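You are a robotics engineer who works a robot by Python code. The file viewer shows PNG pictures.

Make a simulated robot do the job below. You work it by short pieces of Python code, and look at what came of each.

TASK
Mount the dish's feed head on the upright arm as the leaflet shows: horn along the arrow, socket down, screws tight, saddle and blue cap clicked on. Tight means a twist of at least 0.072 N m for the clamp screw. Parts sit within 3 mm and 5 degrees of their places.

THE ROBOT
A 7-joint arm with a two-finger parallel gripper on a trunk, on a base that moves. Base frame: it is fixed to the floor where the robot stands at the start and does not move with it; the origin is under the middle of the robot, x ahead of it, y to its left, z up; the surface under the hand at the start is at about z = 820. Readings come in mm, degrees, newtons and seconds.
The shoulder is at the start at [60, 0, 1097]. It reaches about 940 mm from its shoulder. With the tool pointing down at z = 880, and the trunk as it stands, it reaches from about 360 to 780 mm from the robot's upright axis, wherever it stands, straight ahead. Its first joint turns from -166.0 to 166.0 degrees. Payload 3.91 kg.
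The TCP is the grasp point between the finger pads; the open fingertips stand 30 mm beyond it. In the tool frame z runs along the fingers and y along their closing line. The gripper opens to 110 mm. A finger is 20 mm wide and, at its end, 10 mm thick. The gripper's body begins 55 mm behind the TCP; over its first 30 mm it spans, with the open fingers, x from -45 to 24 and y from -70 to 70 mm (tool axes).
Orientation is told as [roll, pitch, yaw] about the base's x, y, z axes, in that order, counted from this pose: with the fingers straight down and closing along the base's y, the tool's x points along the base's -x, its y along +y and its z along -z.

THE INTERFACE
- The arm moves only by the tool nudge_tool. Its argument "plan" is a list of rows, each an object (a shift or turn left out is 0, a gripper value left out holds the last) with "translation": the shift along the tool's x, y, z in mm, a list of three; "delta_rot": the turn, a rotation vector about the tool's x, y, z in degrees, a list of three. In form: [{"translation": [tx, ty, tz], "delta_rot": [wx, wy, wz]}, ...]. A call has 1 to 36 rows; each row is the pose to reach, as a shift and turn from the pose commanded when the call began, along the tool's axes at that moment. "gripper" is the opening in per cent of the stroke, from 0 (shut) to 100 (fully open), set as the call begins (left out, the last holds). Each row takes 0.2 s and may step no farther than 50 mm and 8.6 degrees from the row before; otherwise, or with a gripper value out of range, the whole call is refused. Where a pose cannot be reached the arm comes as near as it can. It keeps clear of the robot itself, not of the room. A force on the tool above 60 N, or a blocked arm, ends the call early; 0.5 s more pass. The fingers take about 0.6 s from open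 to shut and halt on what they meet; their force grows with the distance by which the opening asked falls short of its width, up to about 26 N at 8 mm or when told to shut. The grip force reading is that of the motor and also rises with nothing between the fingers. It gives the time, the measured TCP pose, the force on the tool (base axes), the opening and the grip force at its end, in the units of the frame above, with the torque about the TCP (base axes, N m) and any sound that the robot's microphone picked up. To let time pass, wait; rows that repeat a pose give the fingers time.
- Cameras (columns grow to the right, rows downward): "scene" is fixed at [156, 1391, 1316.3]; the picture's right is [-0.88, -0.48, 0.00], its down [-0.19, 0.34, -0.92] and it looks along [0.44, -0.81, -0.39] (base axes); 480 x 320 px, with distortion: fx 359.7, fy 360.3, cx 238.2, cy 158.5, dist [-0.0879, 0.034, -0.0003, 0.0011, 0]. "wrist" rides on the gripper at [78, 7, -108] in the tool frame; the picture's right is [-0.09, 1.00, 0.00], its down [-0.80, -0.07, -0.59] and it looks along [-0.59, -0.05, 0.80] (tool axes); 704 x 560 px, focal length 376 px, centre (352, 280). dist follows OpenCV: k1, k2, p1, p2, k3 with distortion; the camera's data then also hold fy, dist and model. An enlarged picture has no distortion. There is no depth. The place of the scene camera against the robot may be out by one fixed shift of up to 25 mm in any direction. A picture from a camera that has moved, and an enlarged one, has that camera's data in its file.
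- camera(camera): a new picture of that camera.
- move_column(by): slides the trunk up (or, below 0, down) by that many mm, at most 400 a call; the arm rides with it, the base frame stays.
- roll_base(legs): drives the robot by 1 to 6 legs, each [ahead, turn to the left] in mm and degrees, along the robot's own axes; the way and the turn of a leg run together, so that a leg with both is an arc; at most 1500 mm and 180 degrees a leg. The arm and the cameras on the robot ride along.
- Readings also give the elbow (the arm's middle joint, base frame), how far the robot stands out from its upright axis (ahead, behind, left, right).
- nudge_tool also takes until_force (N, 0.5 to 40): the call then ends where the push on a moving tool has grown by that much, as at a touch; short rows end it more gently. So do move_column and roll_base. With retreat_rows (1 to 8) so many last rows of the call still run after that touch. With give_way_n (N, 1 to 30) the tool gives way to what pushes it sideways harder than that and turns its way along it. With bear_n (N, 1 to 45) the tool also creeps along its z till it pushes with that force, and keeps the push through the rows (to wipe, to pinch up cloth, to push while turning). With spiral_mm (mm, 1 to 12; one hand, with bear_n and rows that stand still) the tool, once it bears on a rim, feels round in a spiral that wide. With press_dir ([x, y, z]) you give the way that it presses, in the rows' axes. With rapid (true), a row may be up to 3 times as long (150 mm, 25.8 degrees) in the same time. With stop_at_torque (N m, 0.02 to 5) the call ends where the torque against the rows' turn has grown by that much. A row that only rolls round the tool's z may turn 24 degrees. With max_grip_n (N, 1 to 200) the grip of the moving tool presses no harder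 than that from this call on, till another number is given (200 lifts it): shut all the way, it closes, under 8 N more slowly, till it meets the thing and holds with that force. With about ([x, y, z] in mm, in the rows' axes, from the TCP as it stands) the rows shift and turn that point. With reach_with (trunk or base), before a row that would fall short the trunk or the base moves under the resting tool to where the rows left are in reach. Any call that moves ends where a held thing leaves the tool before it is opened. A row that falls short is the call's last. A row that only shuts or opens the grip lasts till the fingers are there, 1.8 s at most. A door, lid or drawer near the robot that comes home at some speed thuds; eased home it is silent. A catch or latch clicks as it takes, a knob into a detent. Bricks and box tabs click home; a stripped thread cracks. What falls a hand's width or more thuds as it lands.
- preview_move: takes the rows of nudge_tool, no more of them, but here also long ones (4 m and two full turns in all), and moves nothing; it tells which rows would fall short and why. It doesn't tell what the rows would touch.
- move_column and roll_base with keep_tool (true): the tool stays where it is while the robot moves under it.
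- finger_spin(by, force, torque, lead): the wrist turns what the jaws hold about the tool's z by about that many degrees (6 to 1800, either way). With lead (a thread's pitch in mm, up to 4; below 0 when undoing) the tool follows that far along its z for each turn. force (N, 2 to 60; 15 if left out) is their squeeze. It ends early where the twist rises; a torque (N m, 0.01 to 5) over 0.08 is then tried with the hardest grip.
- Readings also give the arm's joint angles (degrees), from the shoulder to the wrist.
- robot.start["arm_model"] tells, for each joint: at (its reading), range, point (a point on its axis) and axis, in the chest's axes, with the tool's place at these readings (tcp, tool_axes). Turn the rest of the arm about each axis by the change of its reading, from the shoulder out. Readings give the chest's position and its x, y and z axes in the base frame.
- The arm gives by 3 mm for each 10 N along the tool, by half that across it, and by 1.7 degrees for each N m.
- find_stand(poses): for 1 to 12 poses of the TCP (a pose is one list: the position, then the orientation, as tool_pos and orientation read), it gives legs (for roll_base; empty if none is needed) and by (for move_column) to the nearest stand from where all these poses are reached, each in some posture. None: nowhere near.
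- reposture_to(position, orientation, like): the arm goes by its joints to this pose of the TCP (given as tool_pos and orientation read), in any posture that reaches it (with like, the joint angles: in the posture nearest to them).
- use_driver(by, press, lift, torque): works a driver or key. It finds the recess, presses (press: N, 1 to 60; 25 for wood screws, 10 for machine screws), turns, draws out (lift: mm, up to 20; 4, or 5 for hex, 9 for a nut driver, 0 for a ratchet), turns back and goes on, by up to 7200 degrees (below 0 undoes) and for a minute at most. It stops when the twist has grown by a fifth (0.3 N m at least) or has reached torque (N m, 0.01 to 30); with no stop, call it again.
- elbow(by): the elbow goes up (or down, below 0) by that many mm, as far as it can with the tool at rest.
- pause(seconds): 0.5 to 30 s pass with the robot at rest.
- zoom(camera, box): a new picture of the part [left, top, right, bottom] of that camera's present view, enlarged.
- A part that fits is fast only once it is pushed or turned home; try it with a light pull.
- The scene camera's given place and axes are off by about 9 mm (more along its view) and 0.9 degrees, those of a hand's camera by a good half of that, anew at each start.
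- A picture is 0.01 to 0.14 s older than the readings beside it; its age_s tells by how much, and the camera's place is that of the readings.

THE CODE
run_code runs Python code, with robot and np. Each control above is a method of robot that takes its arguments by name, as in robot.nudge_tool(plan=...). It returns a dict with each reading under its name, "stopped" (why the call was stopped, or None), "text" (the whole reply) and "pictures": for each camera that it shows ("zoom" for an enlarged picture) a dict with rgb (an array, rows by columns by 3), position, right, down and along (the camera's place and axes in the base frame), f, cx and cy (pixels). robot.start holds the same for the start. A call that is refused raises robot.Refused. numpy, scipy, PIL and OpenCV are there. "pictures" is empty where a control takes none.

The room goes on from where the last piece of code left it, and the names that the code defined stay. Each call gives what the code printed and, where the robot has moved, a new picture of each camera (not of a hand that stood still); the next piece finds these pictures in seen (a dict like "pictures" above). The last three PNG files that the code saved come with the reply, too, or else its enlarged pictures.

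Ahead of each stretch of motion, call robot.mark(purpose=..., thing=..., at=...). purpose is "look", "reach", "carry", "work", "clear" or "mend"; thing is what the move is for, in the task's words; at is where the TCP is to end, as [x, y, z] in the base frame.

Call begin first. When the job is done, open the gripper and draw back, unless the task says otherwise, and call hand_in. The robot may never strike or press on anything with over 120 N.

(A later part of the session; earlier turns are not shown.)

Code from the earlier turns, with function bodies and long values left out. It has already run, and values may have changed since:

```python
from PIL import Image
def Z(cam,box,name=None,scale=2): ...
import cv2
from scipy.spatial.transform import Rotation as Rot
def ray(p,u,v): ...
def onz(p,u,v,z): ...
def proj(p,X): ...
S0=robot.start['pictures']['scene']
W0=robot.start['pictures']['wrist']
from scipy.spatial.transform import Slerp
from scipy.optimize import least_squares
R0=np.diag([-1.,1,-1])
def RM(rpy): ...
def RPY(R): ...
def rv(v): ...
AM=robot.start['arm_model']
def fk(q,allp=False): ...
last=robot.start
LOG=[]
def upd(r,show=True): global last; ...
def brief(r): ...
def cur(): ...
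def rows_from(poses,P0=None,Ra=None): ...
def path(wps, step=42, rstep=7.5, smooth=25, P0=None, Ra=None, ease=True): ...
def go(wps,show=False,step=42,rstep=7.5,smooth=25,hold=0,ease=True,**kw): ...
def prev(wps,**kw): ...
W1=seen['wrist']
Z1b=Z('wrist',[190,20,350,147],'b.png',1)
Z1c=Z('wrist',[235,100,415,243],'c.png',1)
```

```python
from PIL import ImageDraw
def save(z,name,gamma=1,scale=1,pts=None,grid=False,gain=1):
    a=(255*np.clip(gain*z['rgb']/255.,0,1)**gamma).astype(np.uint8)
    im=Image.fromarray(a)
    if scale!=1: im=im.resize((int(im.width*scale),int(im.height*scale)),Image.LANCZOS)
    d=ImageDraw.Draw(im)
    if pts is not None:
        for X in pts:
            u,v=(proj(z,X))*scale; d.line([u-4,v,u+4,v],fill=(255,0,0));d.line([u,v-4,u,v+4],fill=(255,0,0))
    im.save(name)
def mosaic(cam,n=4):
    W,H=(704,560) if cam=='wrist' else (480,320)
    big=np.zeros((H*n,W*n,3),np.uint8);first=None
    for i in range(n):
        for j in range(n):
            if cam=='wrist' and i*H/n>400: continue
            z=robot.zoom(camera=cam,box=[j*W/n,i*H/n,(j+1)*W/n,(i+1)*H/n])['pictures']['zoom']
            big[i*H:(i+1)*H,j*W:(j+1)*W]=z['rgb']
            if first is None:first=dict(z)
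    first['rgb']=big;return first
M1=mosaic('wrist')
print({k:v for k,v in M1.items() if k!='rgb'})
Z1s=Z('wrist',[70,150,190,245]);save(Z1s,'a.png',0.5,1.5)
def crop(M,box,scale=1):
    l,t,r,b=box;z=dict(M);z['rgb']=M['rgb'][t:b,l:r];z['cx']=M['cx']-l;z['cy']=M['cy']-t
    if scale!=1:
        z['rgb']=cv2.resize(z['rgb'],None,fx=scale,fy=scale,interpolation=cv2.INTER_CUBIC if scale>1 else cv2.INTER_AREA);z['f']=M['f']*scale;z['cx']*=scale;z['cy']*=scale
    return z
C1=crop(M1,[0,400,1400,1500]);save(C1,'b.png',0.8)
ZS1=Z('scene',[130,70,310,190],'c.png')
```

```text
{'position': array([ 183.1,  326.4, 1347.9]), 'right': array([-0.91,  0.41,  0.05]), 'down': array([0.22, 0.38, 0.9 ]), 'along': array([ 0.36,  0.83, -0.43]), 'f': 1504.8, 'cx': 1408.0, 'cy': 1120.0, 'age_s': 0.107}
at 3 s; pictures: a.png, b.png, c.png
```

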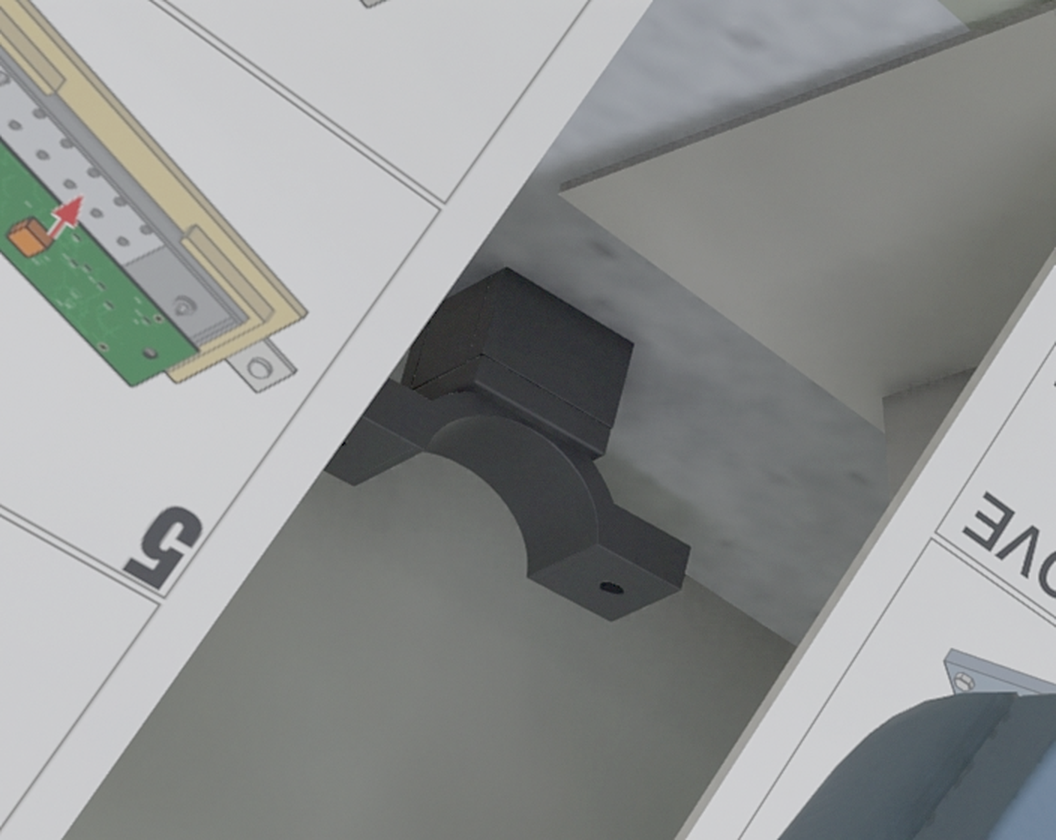

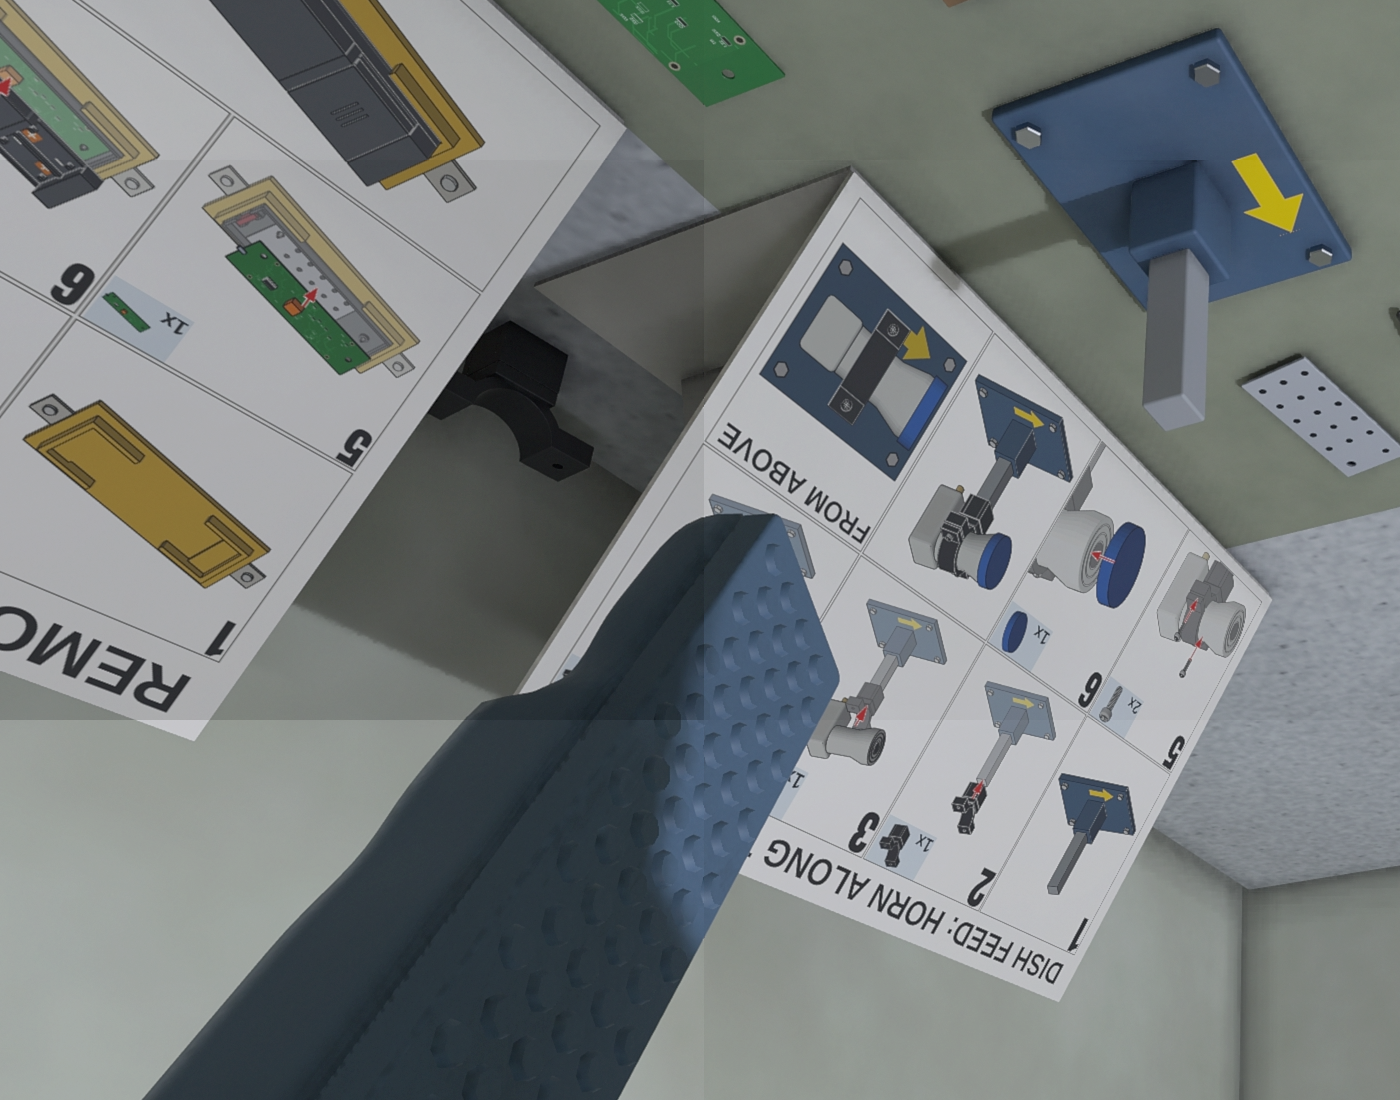

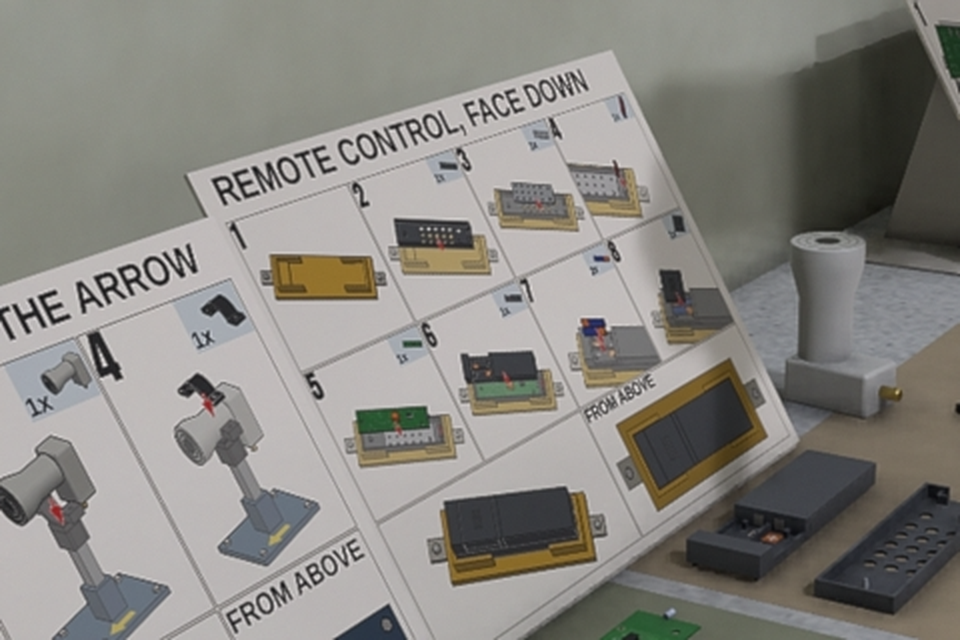

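```python
def zi(cam,box,pose=None,scale=1):
    z=dict(robot.zoom(camera=cam,box=box)['pictures']['zoom'])
    if pose is not None:
        for k in('position','right','down','along'): z[k]=pose[k]
    for k in('f','cx','cy'): z[k]*=scale
    return z
SA=zi('scene',[200,175,335,275],scale=2);SB=zi('scene',[130,70,310,190],scale=2);SC=zi('scene',[0,140,120,240]);SD=zi('scene',[255,105,375,185],scale=2);SE=zi('scene',[165,250,270,320],scale=2);SF=zi('scene',[330,0,480,100],scale=2)
WA=zi('wrist',[330,130,470,350],W0);WB=zi('wrist',[564,120,704,260],W0)
OBS=[]
def ob(cam,p,**kw):
    for k,v in kw.items(): OBS.append((cam,p,k,v))
ob('s',SA,bNL=(419,552),bFL=(199,471),bNR=(572,375),post=(392,123),sc1=(520,212),sc2=(560,175),cap=(733,263),arrow=(428,522),pcb1=(194,190),pcb2=(273,211),pcb3=(439,79),pcb4=(363,61),dishBR=(197,259))
ob('w',C1,bNL=(1320,256),bNR=(1206,75),bFR=(1028,137),post=(1174,411),arrow=(1293,232),pcb1=(707,106),pcb2=(785,75),dishBR=(853,172),remTL=(194,741),dishTL=(1059,1001),key1=(1303,358),key2=(1242,383),key3=(1349,476))
ob('w',Z1b,sc2=(143,236),sc1=(210,325),cap=(408,182))
ob('s',SB,remTL=(188,173),remTR=(611,51))
ob('s',SC,dishTL=(21,93))
ob('w',WA,ch1=(256,79),ch2=(351,158),horn=(399,460),sock=(398,249),remBR=(547,290))
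ob('s',SD,ch1=(583,315),ch2=(459,331),horn=(240,81),sock=(345,311),remBR=(196,380))
ob('w',WB,pcb3=(659,290),pcb4=(599,399))
ob('s',SE,key1=(528,246),key2=(359,204),key3=(128,536),tip=(793,302))
ob('w',Z1c,tip=(448,304))
CAL={'s':np.zeros(6),'w':np.zeros(6)}
def cal(p,cam,d=None):
    d=CAL[cam] if d is None else d
    R=np.array([p['right'],p['down'],p['along']]).T
    q={k:v for k,v in p.items()};q['position']=p['position']+R@d[:3];R=R@rv(d[3:]);q['right'],q['down'],q['along']=R.T
    return q
def tri(obs):
    A=np.zeros((3,3));b=np.zeros(3)
    for p,uv in obs:
        o,d=ray(p,*uv);M=np.eye(3)-np.outer(d,d);A+=M;b+=M@o
    return np.linalg.solve(A,b)
FL=Z('wrist',[130,200,250,296]);save(FL,'a.png',0.7)
FR=Z('wrist',[460,185,580,281]);save(FR,'b.png',0.7)
SG=Z('scene',[370,0,460,60],'c.png')
```

```text
at 3 s; pictures: a.png, b.png, c.png
```

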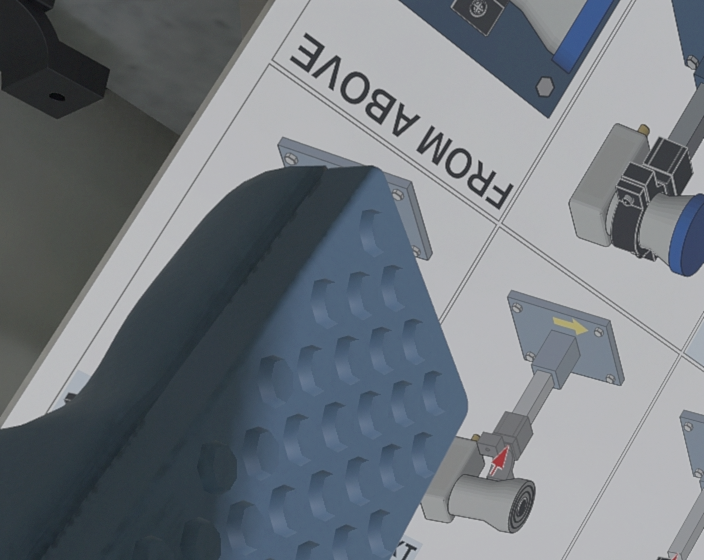

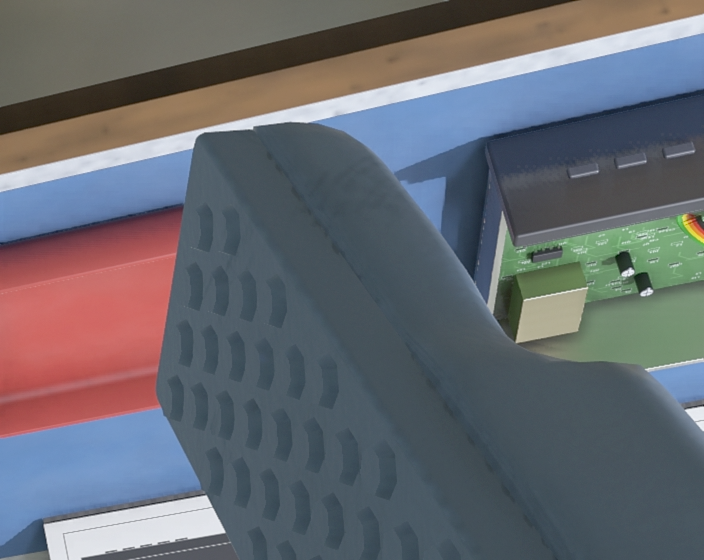

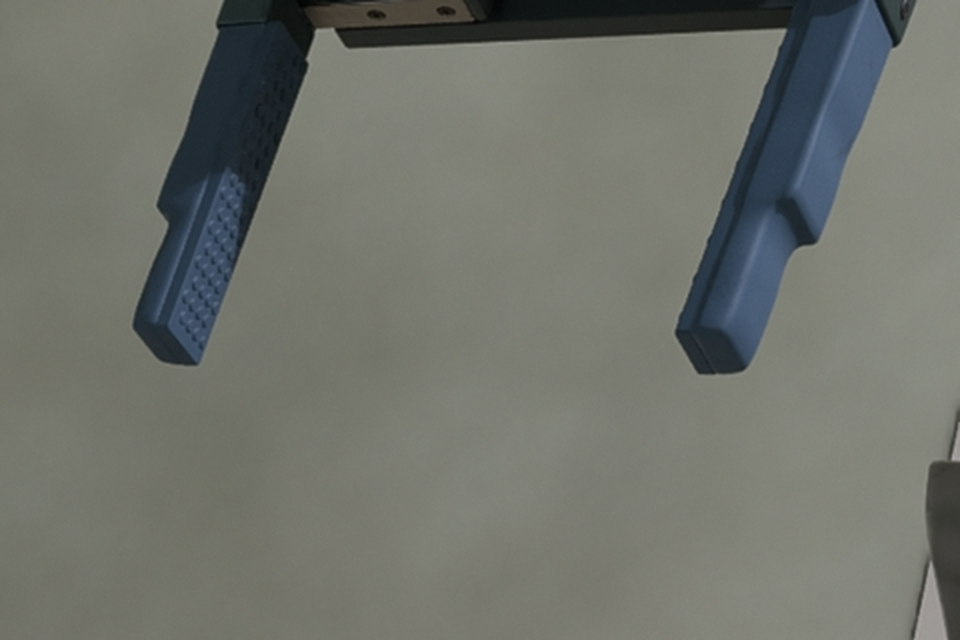

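```python
P1,Ra1=cur()
KN=[]
for p,c,t,uv in ((FL,'w',(10,-55,30),(378,164)),(FL,'w',(-10,-55,30),(470,408)),(FR,'w',(10,55,30),(198,131)),(FR,'w',(-10,55,30),(155,398)),
   (SG,'s',(-10,-55,30),(85,160)),(SG,'s',(10,-55,30),(100,183)),(SG,'s',(-10,55,30),(337.5,165.5)),(SG,'s',(10,55,30),(350,187.5))):
    KN.append((c,p,P1+Ra1@np.array(t),uv)); print(proj(p,KN[-1][2]),uv)
def ba(verbose=True):
    names=[n for n in dict.fromkeys(o[2] for o in OBS) if sum(o[2]==n for o in OBS)>1]
    X0=np.array([tri([(cal(o[1],o[0]),o[3]) for o in OBS if o[2]==n]) for n in names])
    oo=[o for o in OBS if o[2] in names]
    def res(x):
        D={'s':x[:6],'w':x[6:12]};X=x[12:].reshape(-1,3);r=[]
        for c,p,n,uv in oo:
            o,d=ray(cal(p,c,D[c]),*uv);v=X[names.index(n)]-o;r+=list(np.cross(d,v)/(0.25+0.0005*np.linalg.norm(v)))
        for c,p,Xk,uv in KN:
            o,d=ray(cal(p,c,D[c]),*uv);v=Xk-o;r+=list(np.cross(d,v)/(0.4 if c=='w' else 1.2))
        r+=list(x[:3]/15)+list(x[3:6]/0.7)+list(x[6:9]/4)+list(x[9:12]/0.4)
        return np.array(r)
    s=least_squares(res,np.r_[CAL['s'],CAL['w'],X0.ravel()],loss='soft_l1')
    CAL['s']=s.x[:6];CAL['w']=s.x[6:12];X=dict(zip(names,s.x[12:].reshape(-1,3)))
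    print(CAL,s.cost)
    if verbose:
        for n in names: print(n,X[n],[round(float(np.linalg.norm(s.fun[3*i:3*i+3])),1) for i,o in enumerate(oo) if o[2]==n])
        print(s.fun[3*len(oo):-12].reshape(-1,3))
    return X
PT=ba()
c=cal(Z1s,'w');print('saddle base',onz(c,507/1.5,268/1.5,820),onz(c,633/1.5,344/1.5,820),'wall',onz(c,795/1.5,645/1.5,820),'foot',onz(c,560/1.5,186/1.5,820),onz(c,885/1.5,398/1.5,822))
c=cal(C1,'w');print(onz(c,1247,888,820),onz(c,1153,828,820),onz(c,627,127,823))
```

```text
[524.54 149.76] (378, 164)
[602.72 382.96] (470, 408)
[183.53 110.2 ] (198, 131)
[147.38 360.87] (155, 398)
[ 59.47 168.02] (85, 160)
[ 75.07 187.22] (100, 183)
[298.24 178.17] (337.5, 165.5)
[310.99 199.05] (350, 187.5)
{'s': array([-2.67,  3.71, 30.18,  1.13, -0.28,  0.97]), 'w': array([ 4.27, -3.53, 13.88, -0.1 ,  0.14, -0.8 ])} 14.025019572794877
bNL [429.39 830.25 833.1 ] [0.0, 0.0]
bNR [423.34 715.98 833.77] [0.0, 0.0]
post [468.38 770.53 950.59] [0.4, 0.4]
sc1 [481.27 629.63 841.66] [0.0, 0.0]
sc2 [478.86 594.33 841.93] [0.4, 0.3]
cap [395.5  618.85 835.6 ] [0.4, 0.4]
arrow [434.54 812.68 831.03] [0.1, 0.1]
pcb1 [624.7  646.47 823.67] [0.1, 0.0]
pcb2 [584.19 648.38 824.24] [1.2, 1.0]
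pcb3 [577.83 501.33 822.36] [0.2, 0.2]
pcb4 [618.9  499.51 821.96] [0.3, 0.2]
dishBR [592.51 698.51 827.  ] [1.1, 1.1]
remTL [ 808.77  628.86 1084.87] [0.1, 0.1]
dishTL [ 758.75 1107.6  1083.23] [0.3, 0.3]
key1 [473.73 898.51 827.65] [0.7, 0.7]
key2 [514.06 903.79 826.82] [0.6, 0.6]
key3 [ 499.91 1006.14  827.48] [0.1, 0.1]
ch1 [500.33  59.6  828.87] [0.4, 0.9]
ch2 [546.32 106.96 828.23] [0.2, 0.4]
horn [657.75 119.97 942.51] [0.3, 0.6]
sock [596.2  131.53 838.87] [0.1, 0.2]
remBR [636.13 219.78 826.69] [0.1, 0.1]
tip [414.14 887.33 827.54] [0.3, 0.4]
[[-0.79  0.92 -0.  ]
 [ 0.44 -0.16  0.43]
 [-0.2  -0.02 -0.02]
 [ 0.65 -0.22 -0.42]
 [ 0.79  0.11 -0.27]
 [-0.33 -0.02 -0.52]
 [-0.28 -0.01  0.23]
 [-0.32 -0.01  0.09]]
saddle base [819.81 705.55 820.  ] [817.41 736.5  820.  ] wall [885.1 842.1 820. ] foot [785.94 692.17 820.  ] [779.14 775.11 822.  ]
[ 924.79 1634.67  820.  ] [ 917.06 1444.4   820.  ] [664.26 640.53 823.  ]
at 3 s; pictures: none, as the robot has not moved
```

```python
s0=cal(S0,'s');w1=cal(W1,'w')
for uv,y in (((382.5,246.3),-258),((368,303.7),258)):
    o,d=ray(s0,*uv);print(o+d*(y-o[1])/d[1],[onz(s0,*uv,z) for z in (200,250,300)])
print('legs',onz(s0,240+465/4,160+510/4,0),onz(s0,240+645/4,160+275/4,0),onz(w1,409,33,0),onz(w1,672,50,0))
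for x in (330,345,360):
    o,d=ray(s0,240+333/4,160+635/4);print(o+d*(x-o[0])/d[0])
print('edge',[onz(w1,*uv,820) for uv in ((312,0),(413,219),(700,152))],[onz(s0,*uv,820) for uv in ((275,319),(350,205),(415,108))])
print(robot.find_stand(poses=[[835,722,890,0,0,0]])['text'])
print(robot.find_stand(poses=[[835,722,890,0,0,0],[658,120,950,0,0,0],[470,830,990,-90,0,0]])['text'])
print(RM([-90,0,0]))
a=Z('wrist',[330,0,704,298]);save(a,'a.png',0.6,1.5)
a=Z('scene',[340,0,480,93]);save(a,'b.png',0.8,2)
a=Z('scene',[330,100,480,200]);save(a,'c.png',0.7,2)
```

```text
[ 264.37 -258.    225.22] [array([ 266.56, -296.14,  200.  ]), array([ 262.22, -220.52,  250.  ]), array([ 257.88, -144.89,  300.  ])]
[249.48 258.   303.67] [array([257.64, 142.5 , 200.  ]), array([253.7 , 198.21, 250.  ]), array([249.77, 253.91, 300.  ])]
legs [ 349.34 -169.39    0.  ] [ 203.08 -851.67    0.  ] [ 292.25 1185.37    0.  ] [-584.99 1666.93    0.  ]
[330.   624.77 532.84]
[345.   554.53 460.35]
[360.   484.28 387.86]
edge [array([324.44, 575.57, 820.  ]), array([ 341.13, 1098.65,  820.  ]), array([-228.37, 1131.99,  820.  ])] [array([343.8 , 940.96, 820.  ]), array([320.61, 485.71, 820.  ]), array([ 240.08, -751.65,  820.  ])]
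legs: [[0.0, 74.7], [855.1, 0.0], [0.0, -59.7]]
by: 0.0
legs: None
by: None
[[-1.  0.  0.]
 [ 0.  0. -1.]
 [ 0. -1. -0.]]
at 3 s; pictures: scene, wrist, a.png, b.png, c.png
```

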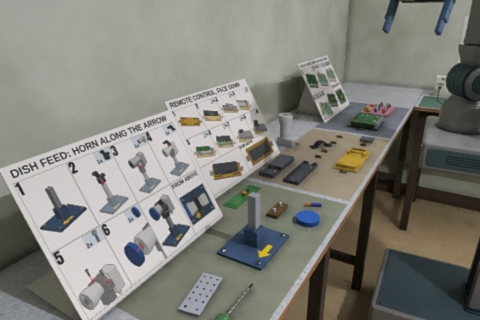

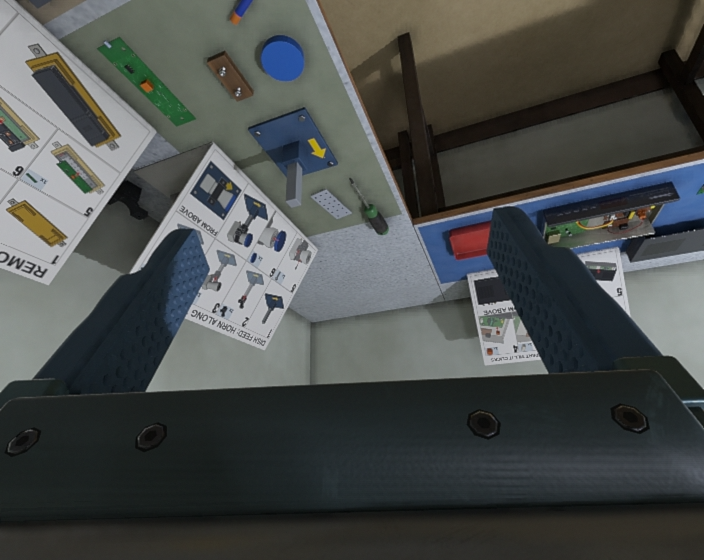

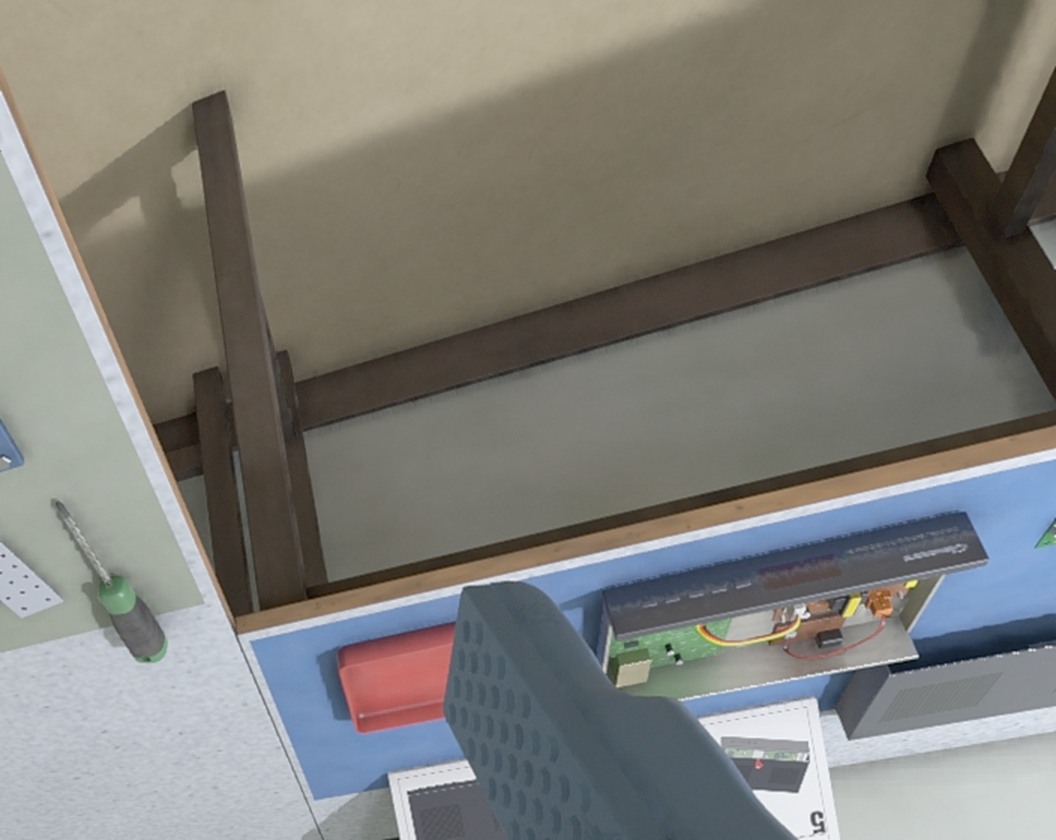

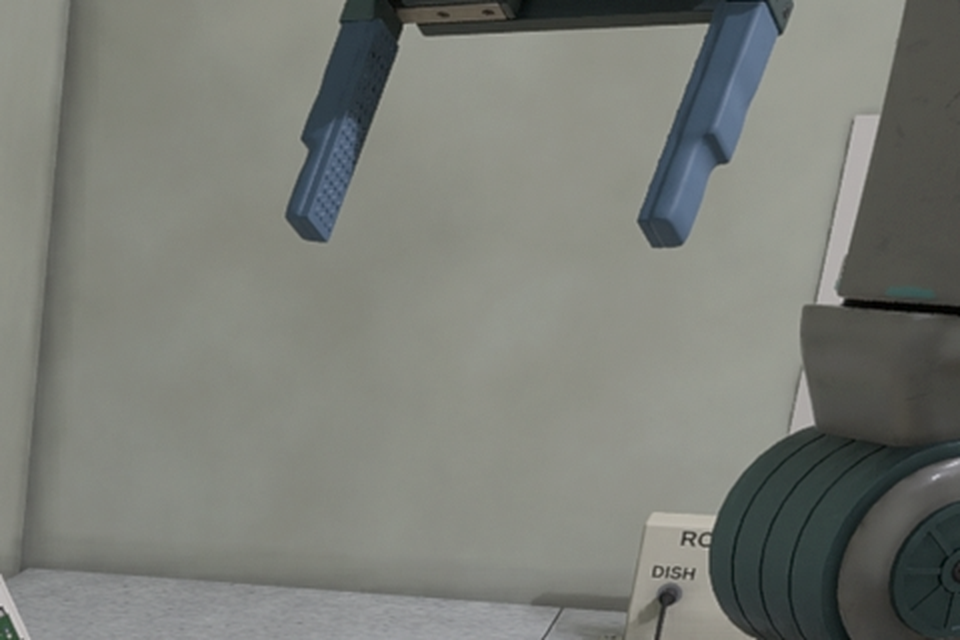

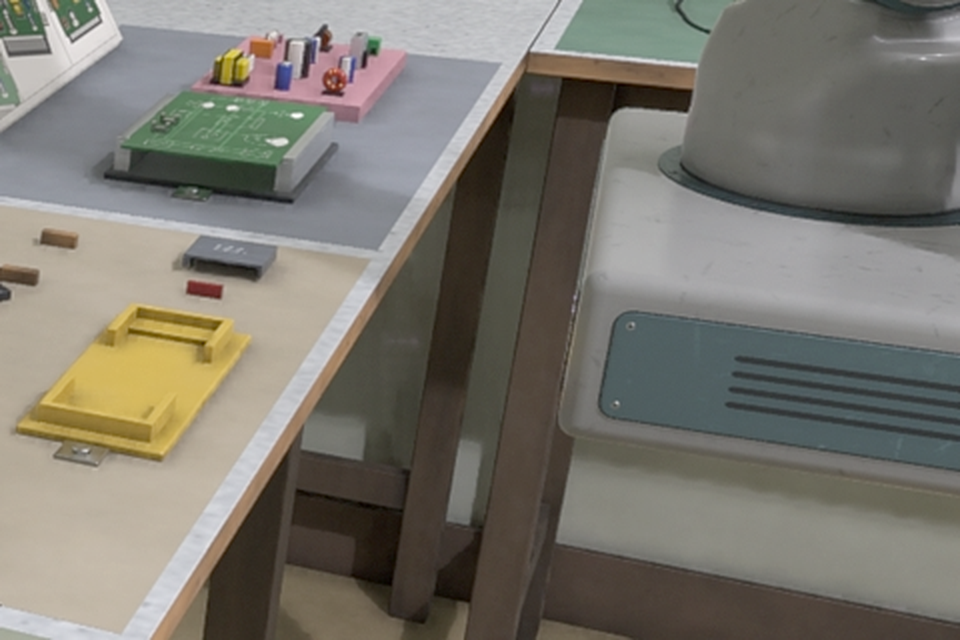

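```python
LO=np.array(AM['range'])[:,0];HI=np.array(AM['range'])[:,1]
def ik(P,R,base,q0,wmid=0.0,wq=0.0):
    Rb=rv([0,0,base[2]]);Pc=Rb.T@(np.array(P,float)-np.array([base[0],base[1],base[3]]));Rc=Rb.T@R
    q0=np.array(q0,float)
    def res(q):
        p,r=fk(q);return np.r_[p-Pc,200*Rot.from_matrix(Rc.T@r).as_rotvec(),wmid*((2*q-LO-HI)/(HI-LO))**3,wq*(q-q0)]
    s=least_squares(res,np.clip(q0,LO+1,HI-1),bounds=(LO,HI),max_nfev=60)
    p,r,pts=fk(s.x,True)
    return s.x,np.linalg.norm(s.fun[:6]),pts@Rb.T+np.array([base[0],base[1],base[3]])
def frame(z,x):
    z=np.array(z,float);z/=np.linalg.norm(z);x=np.array(x,float);x=x-z*(x@z);x/=np.linalg.norm(x);return np.array([x,np.cross(z,x),z]).T
for base in ((85,620,0,1160),(110,640,-25,1160),(150,730,0,1160),(85,660,0,1160)):
    print(base)
    for n,P,R,q0 in (('saddle',[835,722,895],RM([0,-5,0]),[0,50,0,50,0,70,0]),('lnb',[658,120,945],RM([0,0,-100]),[45,50,0,50,0,70,45]),('horiz',[474,835,990],frame([-.05,-1,0],[-1,0,0]),[-80,50,-60,80,60,100,0]),('horiz2',[478,900,990],frame([-.05,-1,0],[-1,0,0]),[-80,50,-60,80,60,100,0]),('cap',[395,619,855],RM([0,0,0]),[0,0,0,140,0,30,0]),('drv',[500,770,1210],RM([0,0,0]),[0,0,0,110,0,70,0])):
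        q,e,pts=ik(P,R,base,q0,1.0);print('  ',n,q.round(0),round(e,1),pts[3].round(0))
```

```text
(85, 620, 0, 1160)
   saddle [-9. 69. -0. 55. -1. 51.  9.] 0.0 [ 509.  676. 1262.]
   lnb [44. 73. -1. 37.  1. 70. 55.] 0.0 [ 415.  360. 1234.]
   horiz [-83.  78. -47.  91. -12.  94.  42.] 0.0 [ 220.  990. 1217.]
   horiz2 [-83.  82. -49.  77.  -9. 105.  39.] 0.0 [ 221.  993. 1190.]
   cap [ 26.  48.  26. 147.  63. -22. -69.] 8.6 [ 426.  499. 1388.]
   drv [-18.   3.   5. 114.  -0.  63.  23.] 0.0 [ 197.  640. 1538.]
(110, 640, -25, 1160)
   saddle [-34.  66.   0.  62.  -1.  47.  10.] 0.0 [ 521.  673. 1283.]
   lnb [20. 68. -1. 47.  1. 64. 54.] 0.0 [ 425.  357. 1267.]
   horiz [-107.   74.  -41.   93.  -15.   96.   48.] 0.0 [ 241.  980. 1238.]
   horiz2 [-108.   79.  -44.   79.  -11.  106.   43.] 0.0 [ 236.  987. 1206.]
   cap [ -2.  49.  25. 147.  67. -20. -71.] 21.5 [ 453.  506. 1386.]
   drv [-27.   0.  23. 116.  -0.  63.  25.] 0.0 [ 202.  631. 1540.]
(150, 730, 0, 1160)
   saddle [ 1. 58.  0. 79.  0. 38. -1.] 0.0 [ 552.  725. 1330.]
   lnb [54. 85. -1. 12.  1. 80. 46.] 16.0 [ 436.  422. 1155.]
   horiz [-83.  69. -40. 117. -17.  78.  55.] 0.0 [ 277. 1089. 1270.]
   horiz2 [-87.  72. -42. 107. -13.  87.  50.] 0.0 [ 256. 1097. 1254.]
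   cap [  52.   48.   21.  147.   68.  -18. -103.] 31.4 [ 408.  494. 1386.]
   drv [ -7. -11.   0. 128.   0.  63.   8.] 0.0 [ 174.  726. 1540.]
(85, 660, 0, 1160)
   saddle [-5. 68. -0. 57. -0. 50.  6.] 0.0 [ 510.  694. 1268.]
   lnb [47. 85.  1. 12. -1. 81. 54.] 7.7 [ 408.  383. 1155.]
   horiz [-82.  76. -46.  98. -14.  88.  45.] 0.0 [ 227. 1026. 1230.]
   horiz2 [-83.  79. -48.  86. -11.  98.  41.] 0.0 [ 220. 1031. 1206.]
   cap [ 35.  48.  26. 147.  62. -22. -77.] 6.4 [ 404.  499. 1390.]
   drv [-10.   1.   8. 116.  -0.  63.  17.] 0.0 [ 186.  672. 1540.]
at 3 s; pictures: none, as the robot has not moved
```

```python
robot.mark(purpose='reach',thing='saddle',at=[480,420,1290])
r=upd(robot.roll_base(legs=[[0,90]],keep_tool=True))
```

```text
t: 16.3
tool_pos: [232.2, 435.4, 1291.0]
orientation: [0.2, -27.8, 69.4]
force: [0.3, -0.2, 0.0]
ft_torque: [-0.02, -0.02, 0.0]
width: 110.2
grip_force: 0.0
joint angles: [13.6, -6.6, -18.8, 103.4, 4.5, 55.7, -14.1]
elbow: [12.7, 50.4, 1480.5]
trunk travel left (down, up): [-542.0, 68.0]
robot x, y, heading: [-2.6, -0.1, 89.9]
stands out: [480.0, 251.0, 277.0, 299.0]
chest position: [-0.2, 0.2, 1096.6]
chest axes: [[0.006, 1.0, 0.0001], [-1.0, 0.006, -0.0001], [-0.0001, -0.0001, 1.0]]
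at 16 s; pictures: scene, wrist
```

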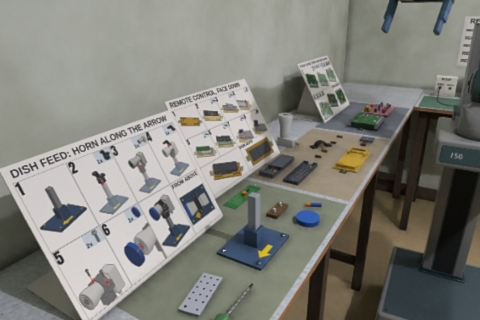

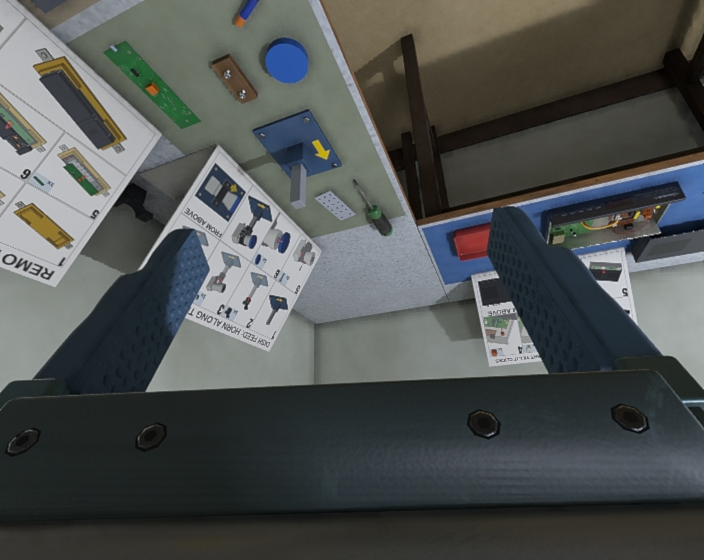

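```python
r=upd(robot.roll_base(legs=[[605,0],[80,-92]]))
```

```text
t: 23.6
tool_pos: [486.6, 423.2, 1289.9]
orientation: [0.2, -27.8, -22.2]
force: [1.7, 0.3, 0.4]
ft_torque: [0.0, 0.04, -0.01]
width: 110.2
grip_force: 0.0
joint angles: [13.6, -6.6, -18.8, 103.5, 4.5, 55.7, -14.2]
elbow: [109.1, 656.7, 1479.7]
trunk travel left (down, up): [-542.0, 68.0]
robot x, y, heading: [59.9, 667.9, -2.1]
stands out: [480.0, 256.0, 277.0, 299.0]
chest position: [59.9, 668.0, 1096.6]
chest axes: [[0.9994, -0.0348, -0.0001], [0.0348, 0.9994, -0.0001], [0.0001, 0.0001, 1.0]]
at 24 s; pictures: scene, wrist
```

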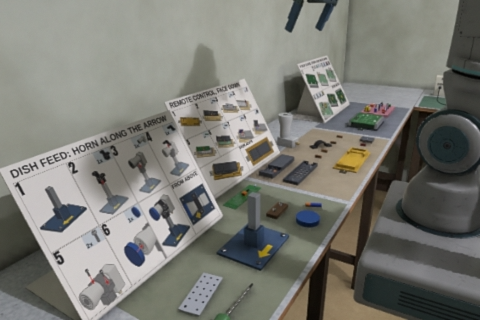

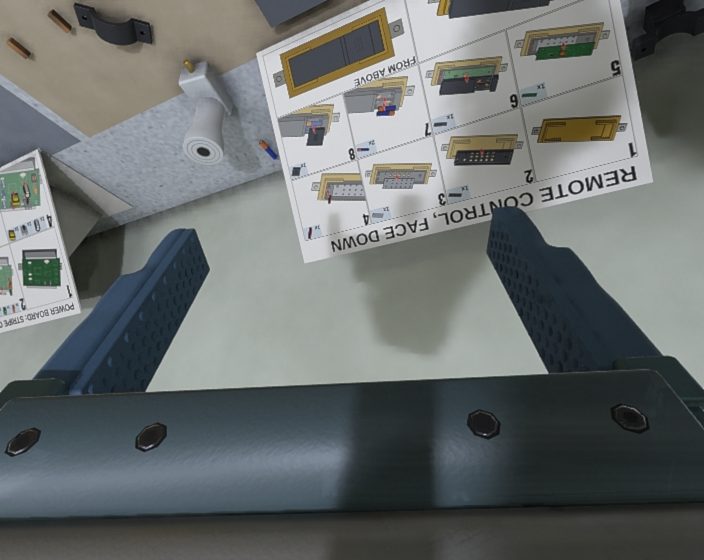

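```python
W2=seen['wrist'];S2=seen['scene']
Z2s=Z('wrist',[584,0,704,95]);save(Z2s,'a.png',0.5,1)
Z2l=Z('wrist',[60,0,290,183]);save(Z2l,'b.png',0.8,1.5)
Z2t=Z('wrist',[280,100,680,418]);save(Z2t,'c.png',1,2)
```

```text
at 24 s; pictures: a.png, b.png, c.png
```

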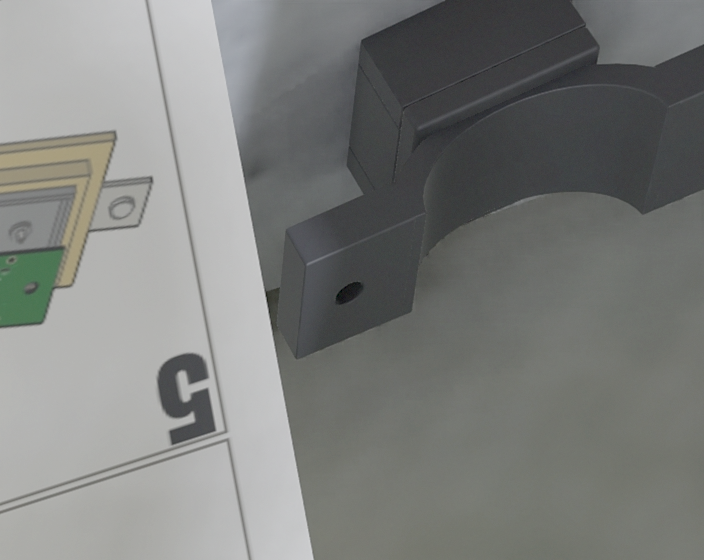

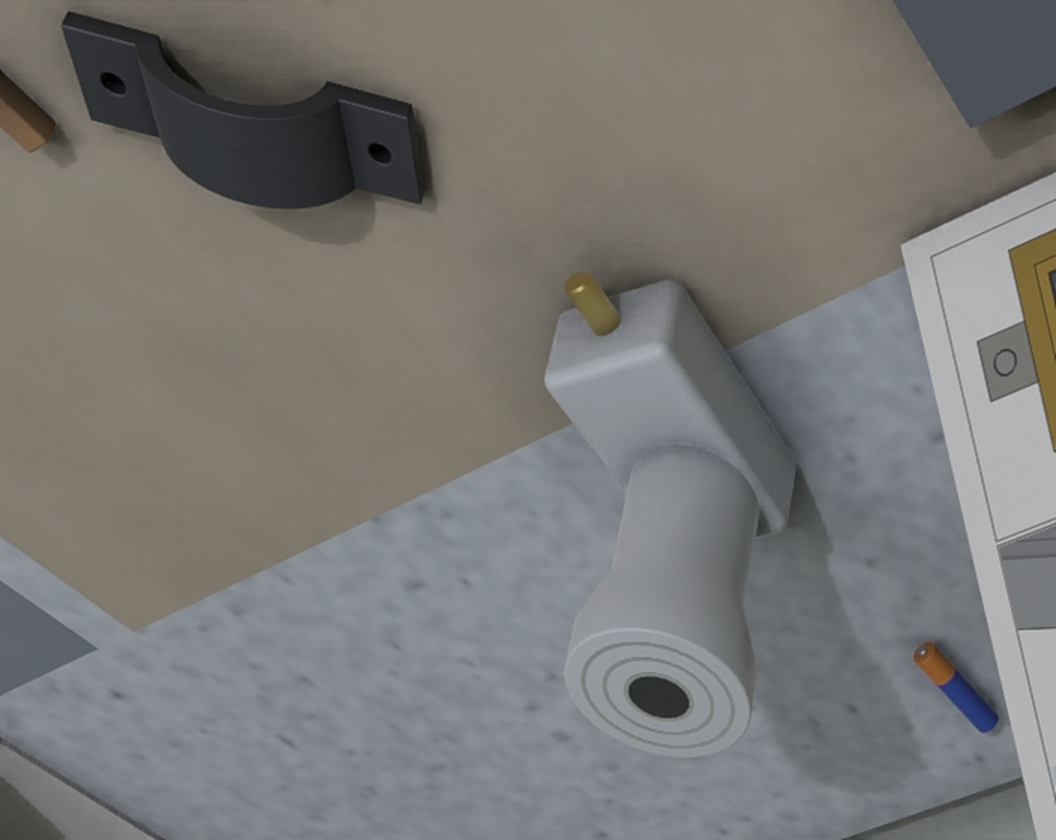

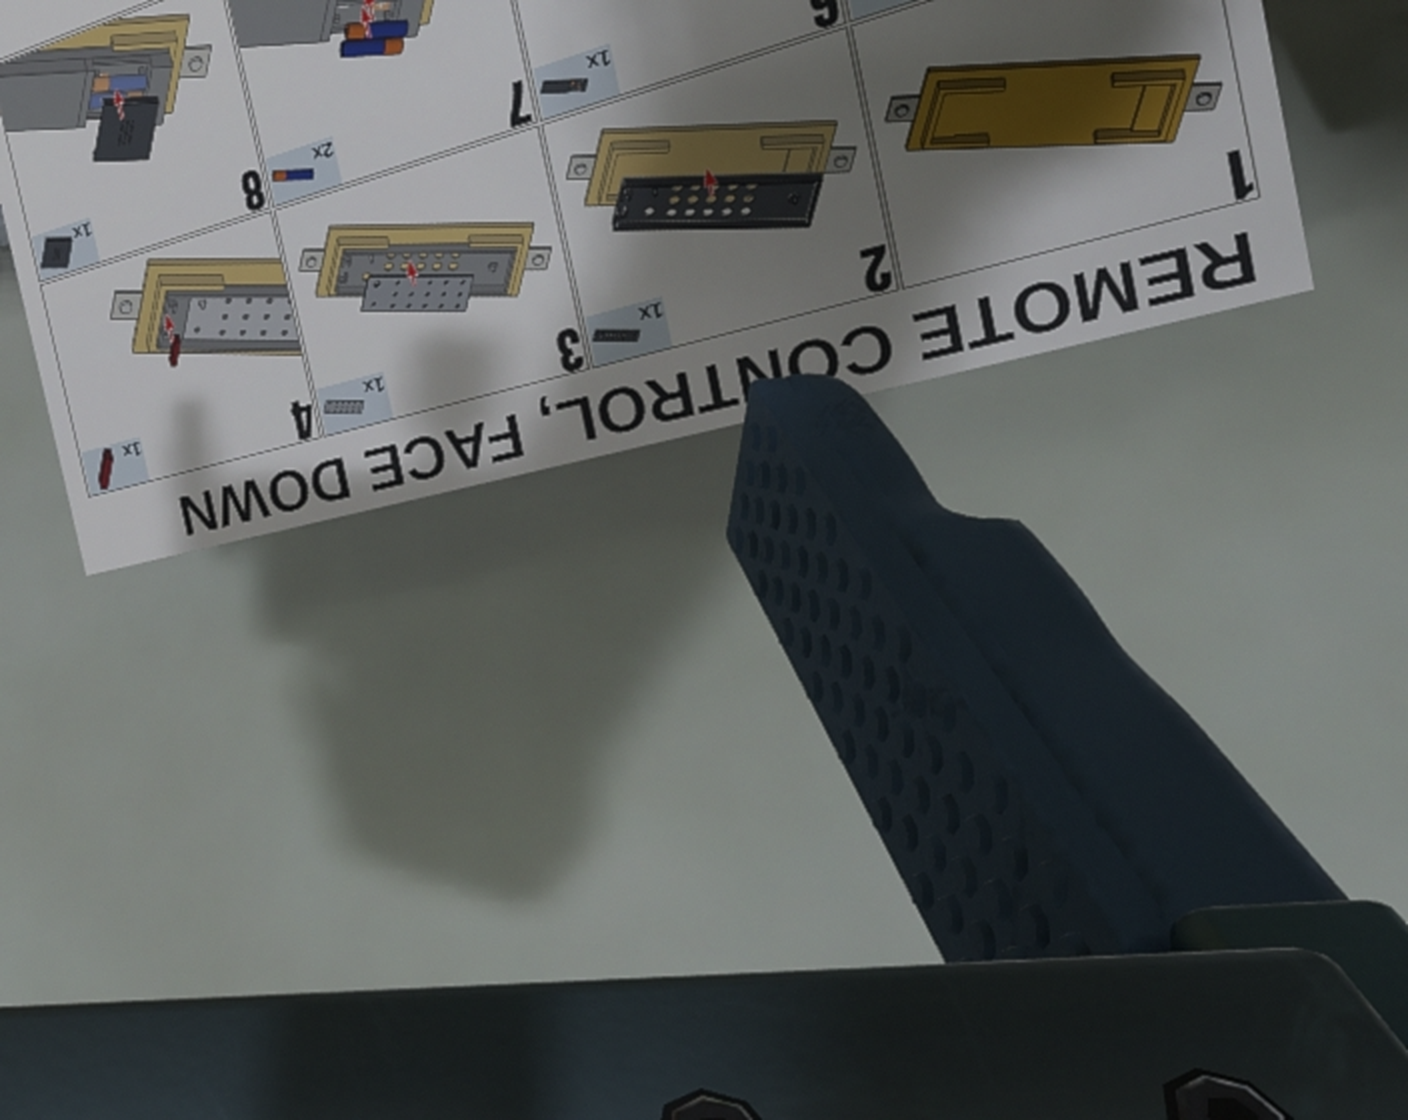

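```python
a=Z('scene',[280,180,480,320]);save(a,'a.png',0.6,2);ZS2=a
a=Z('scene',[265,0,355,60]);save(a,'b.png',0.7,2);ZS2f=a;P2,Ra2=cur()
```

```text
at 24 s; pictures: a.png, b.png
```

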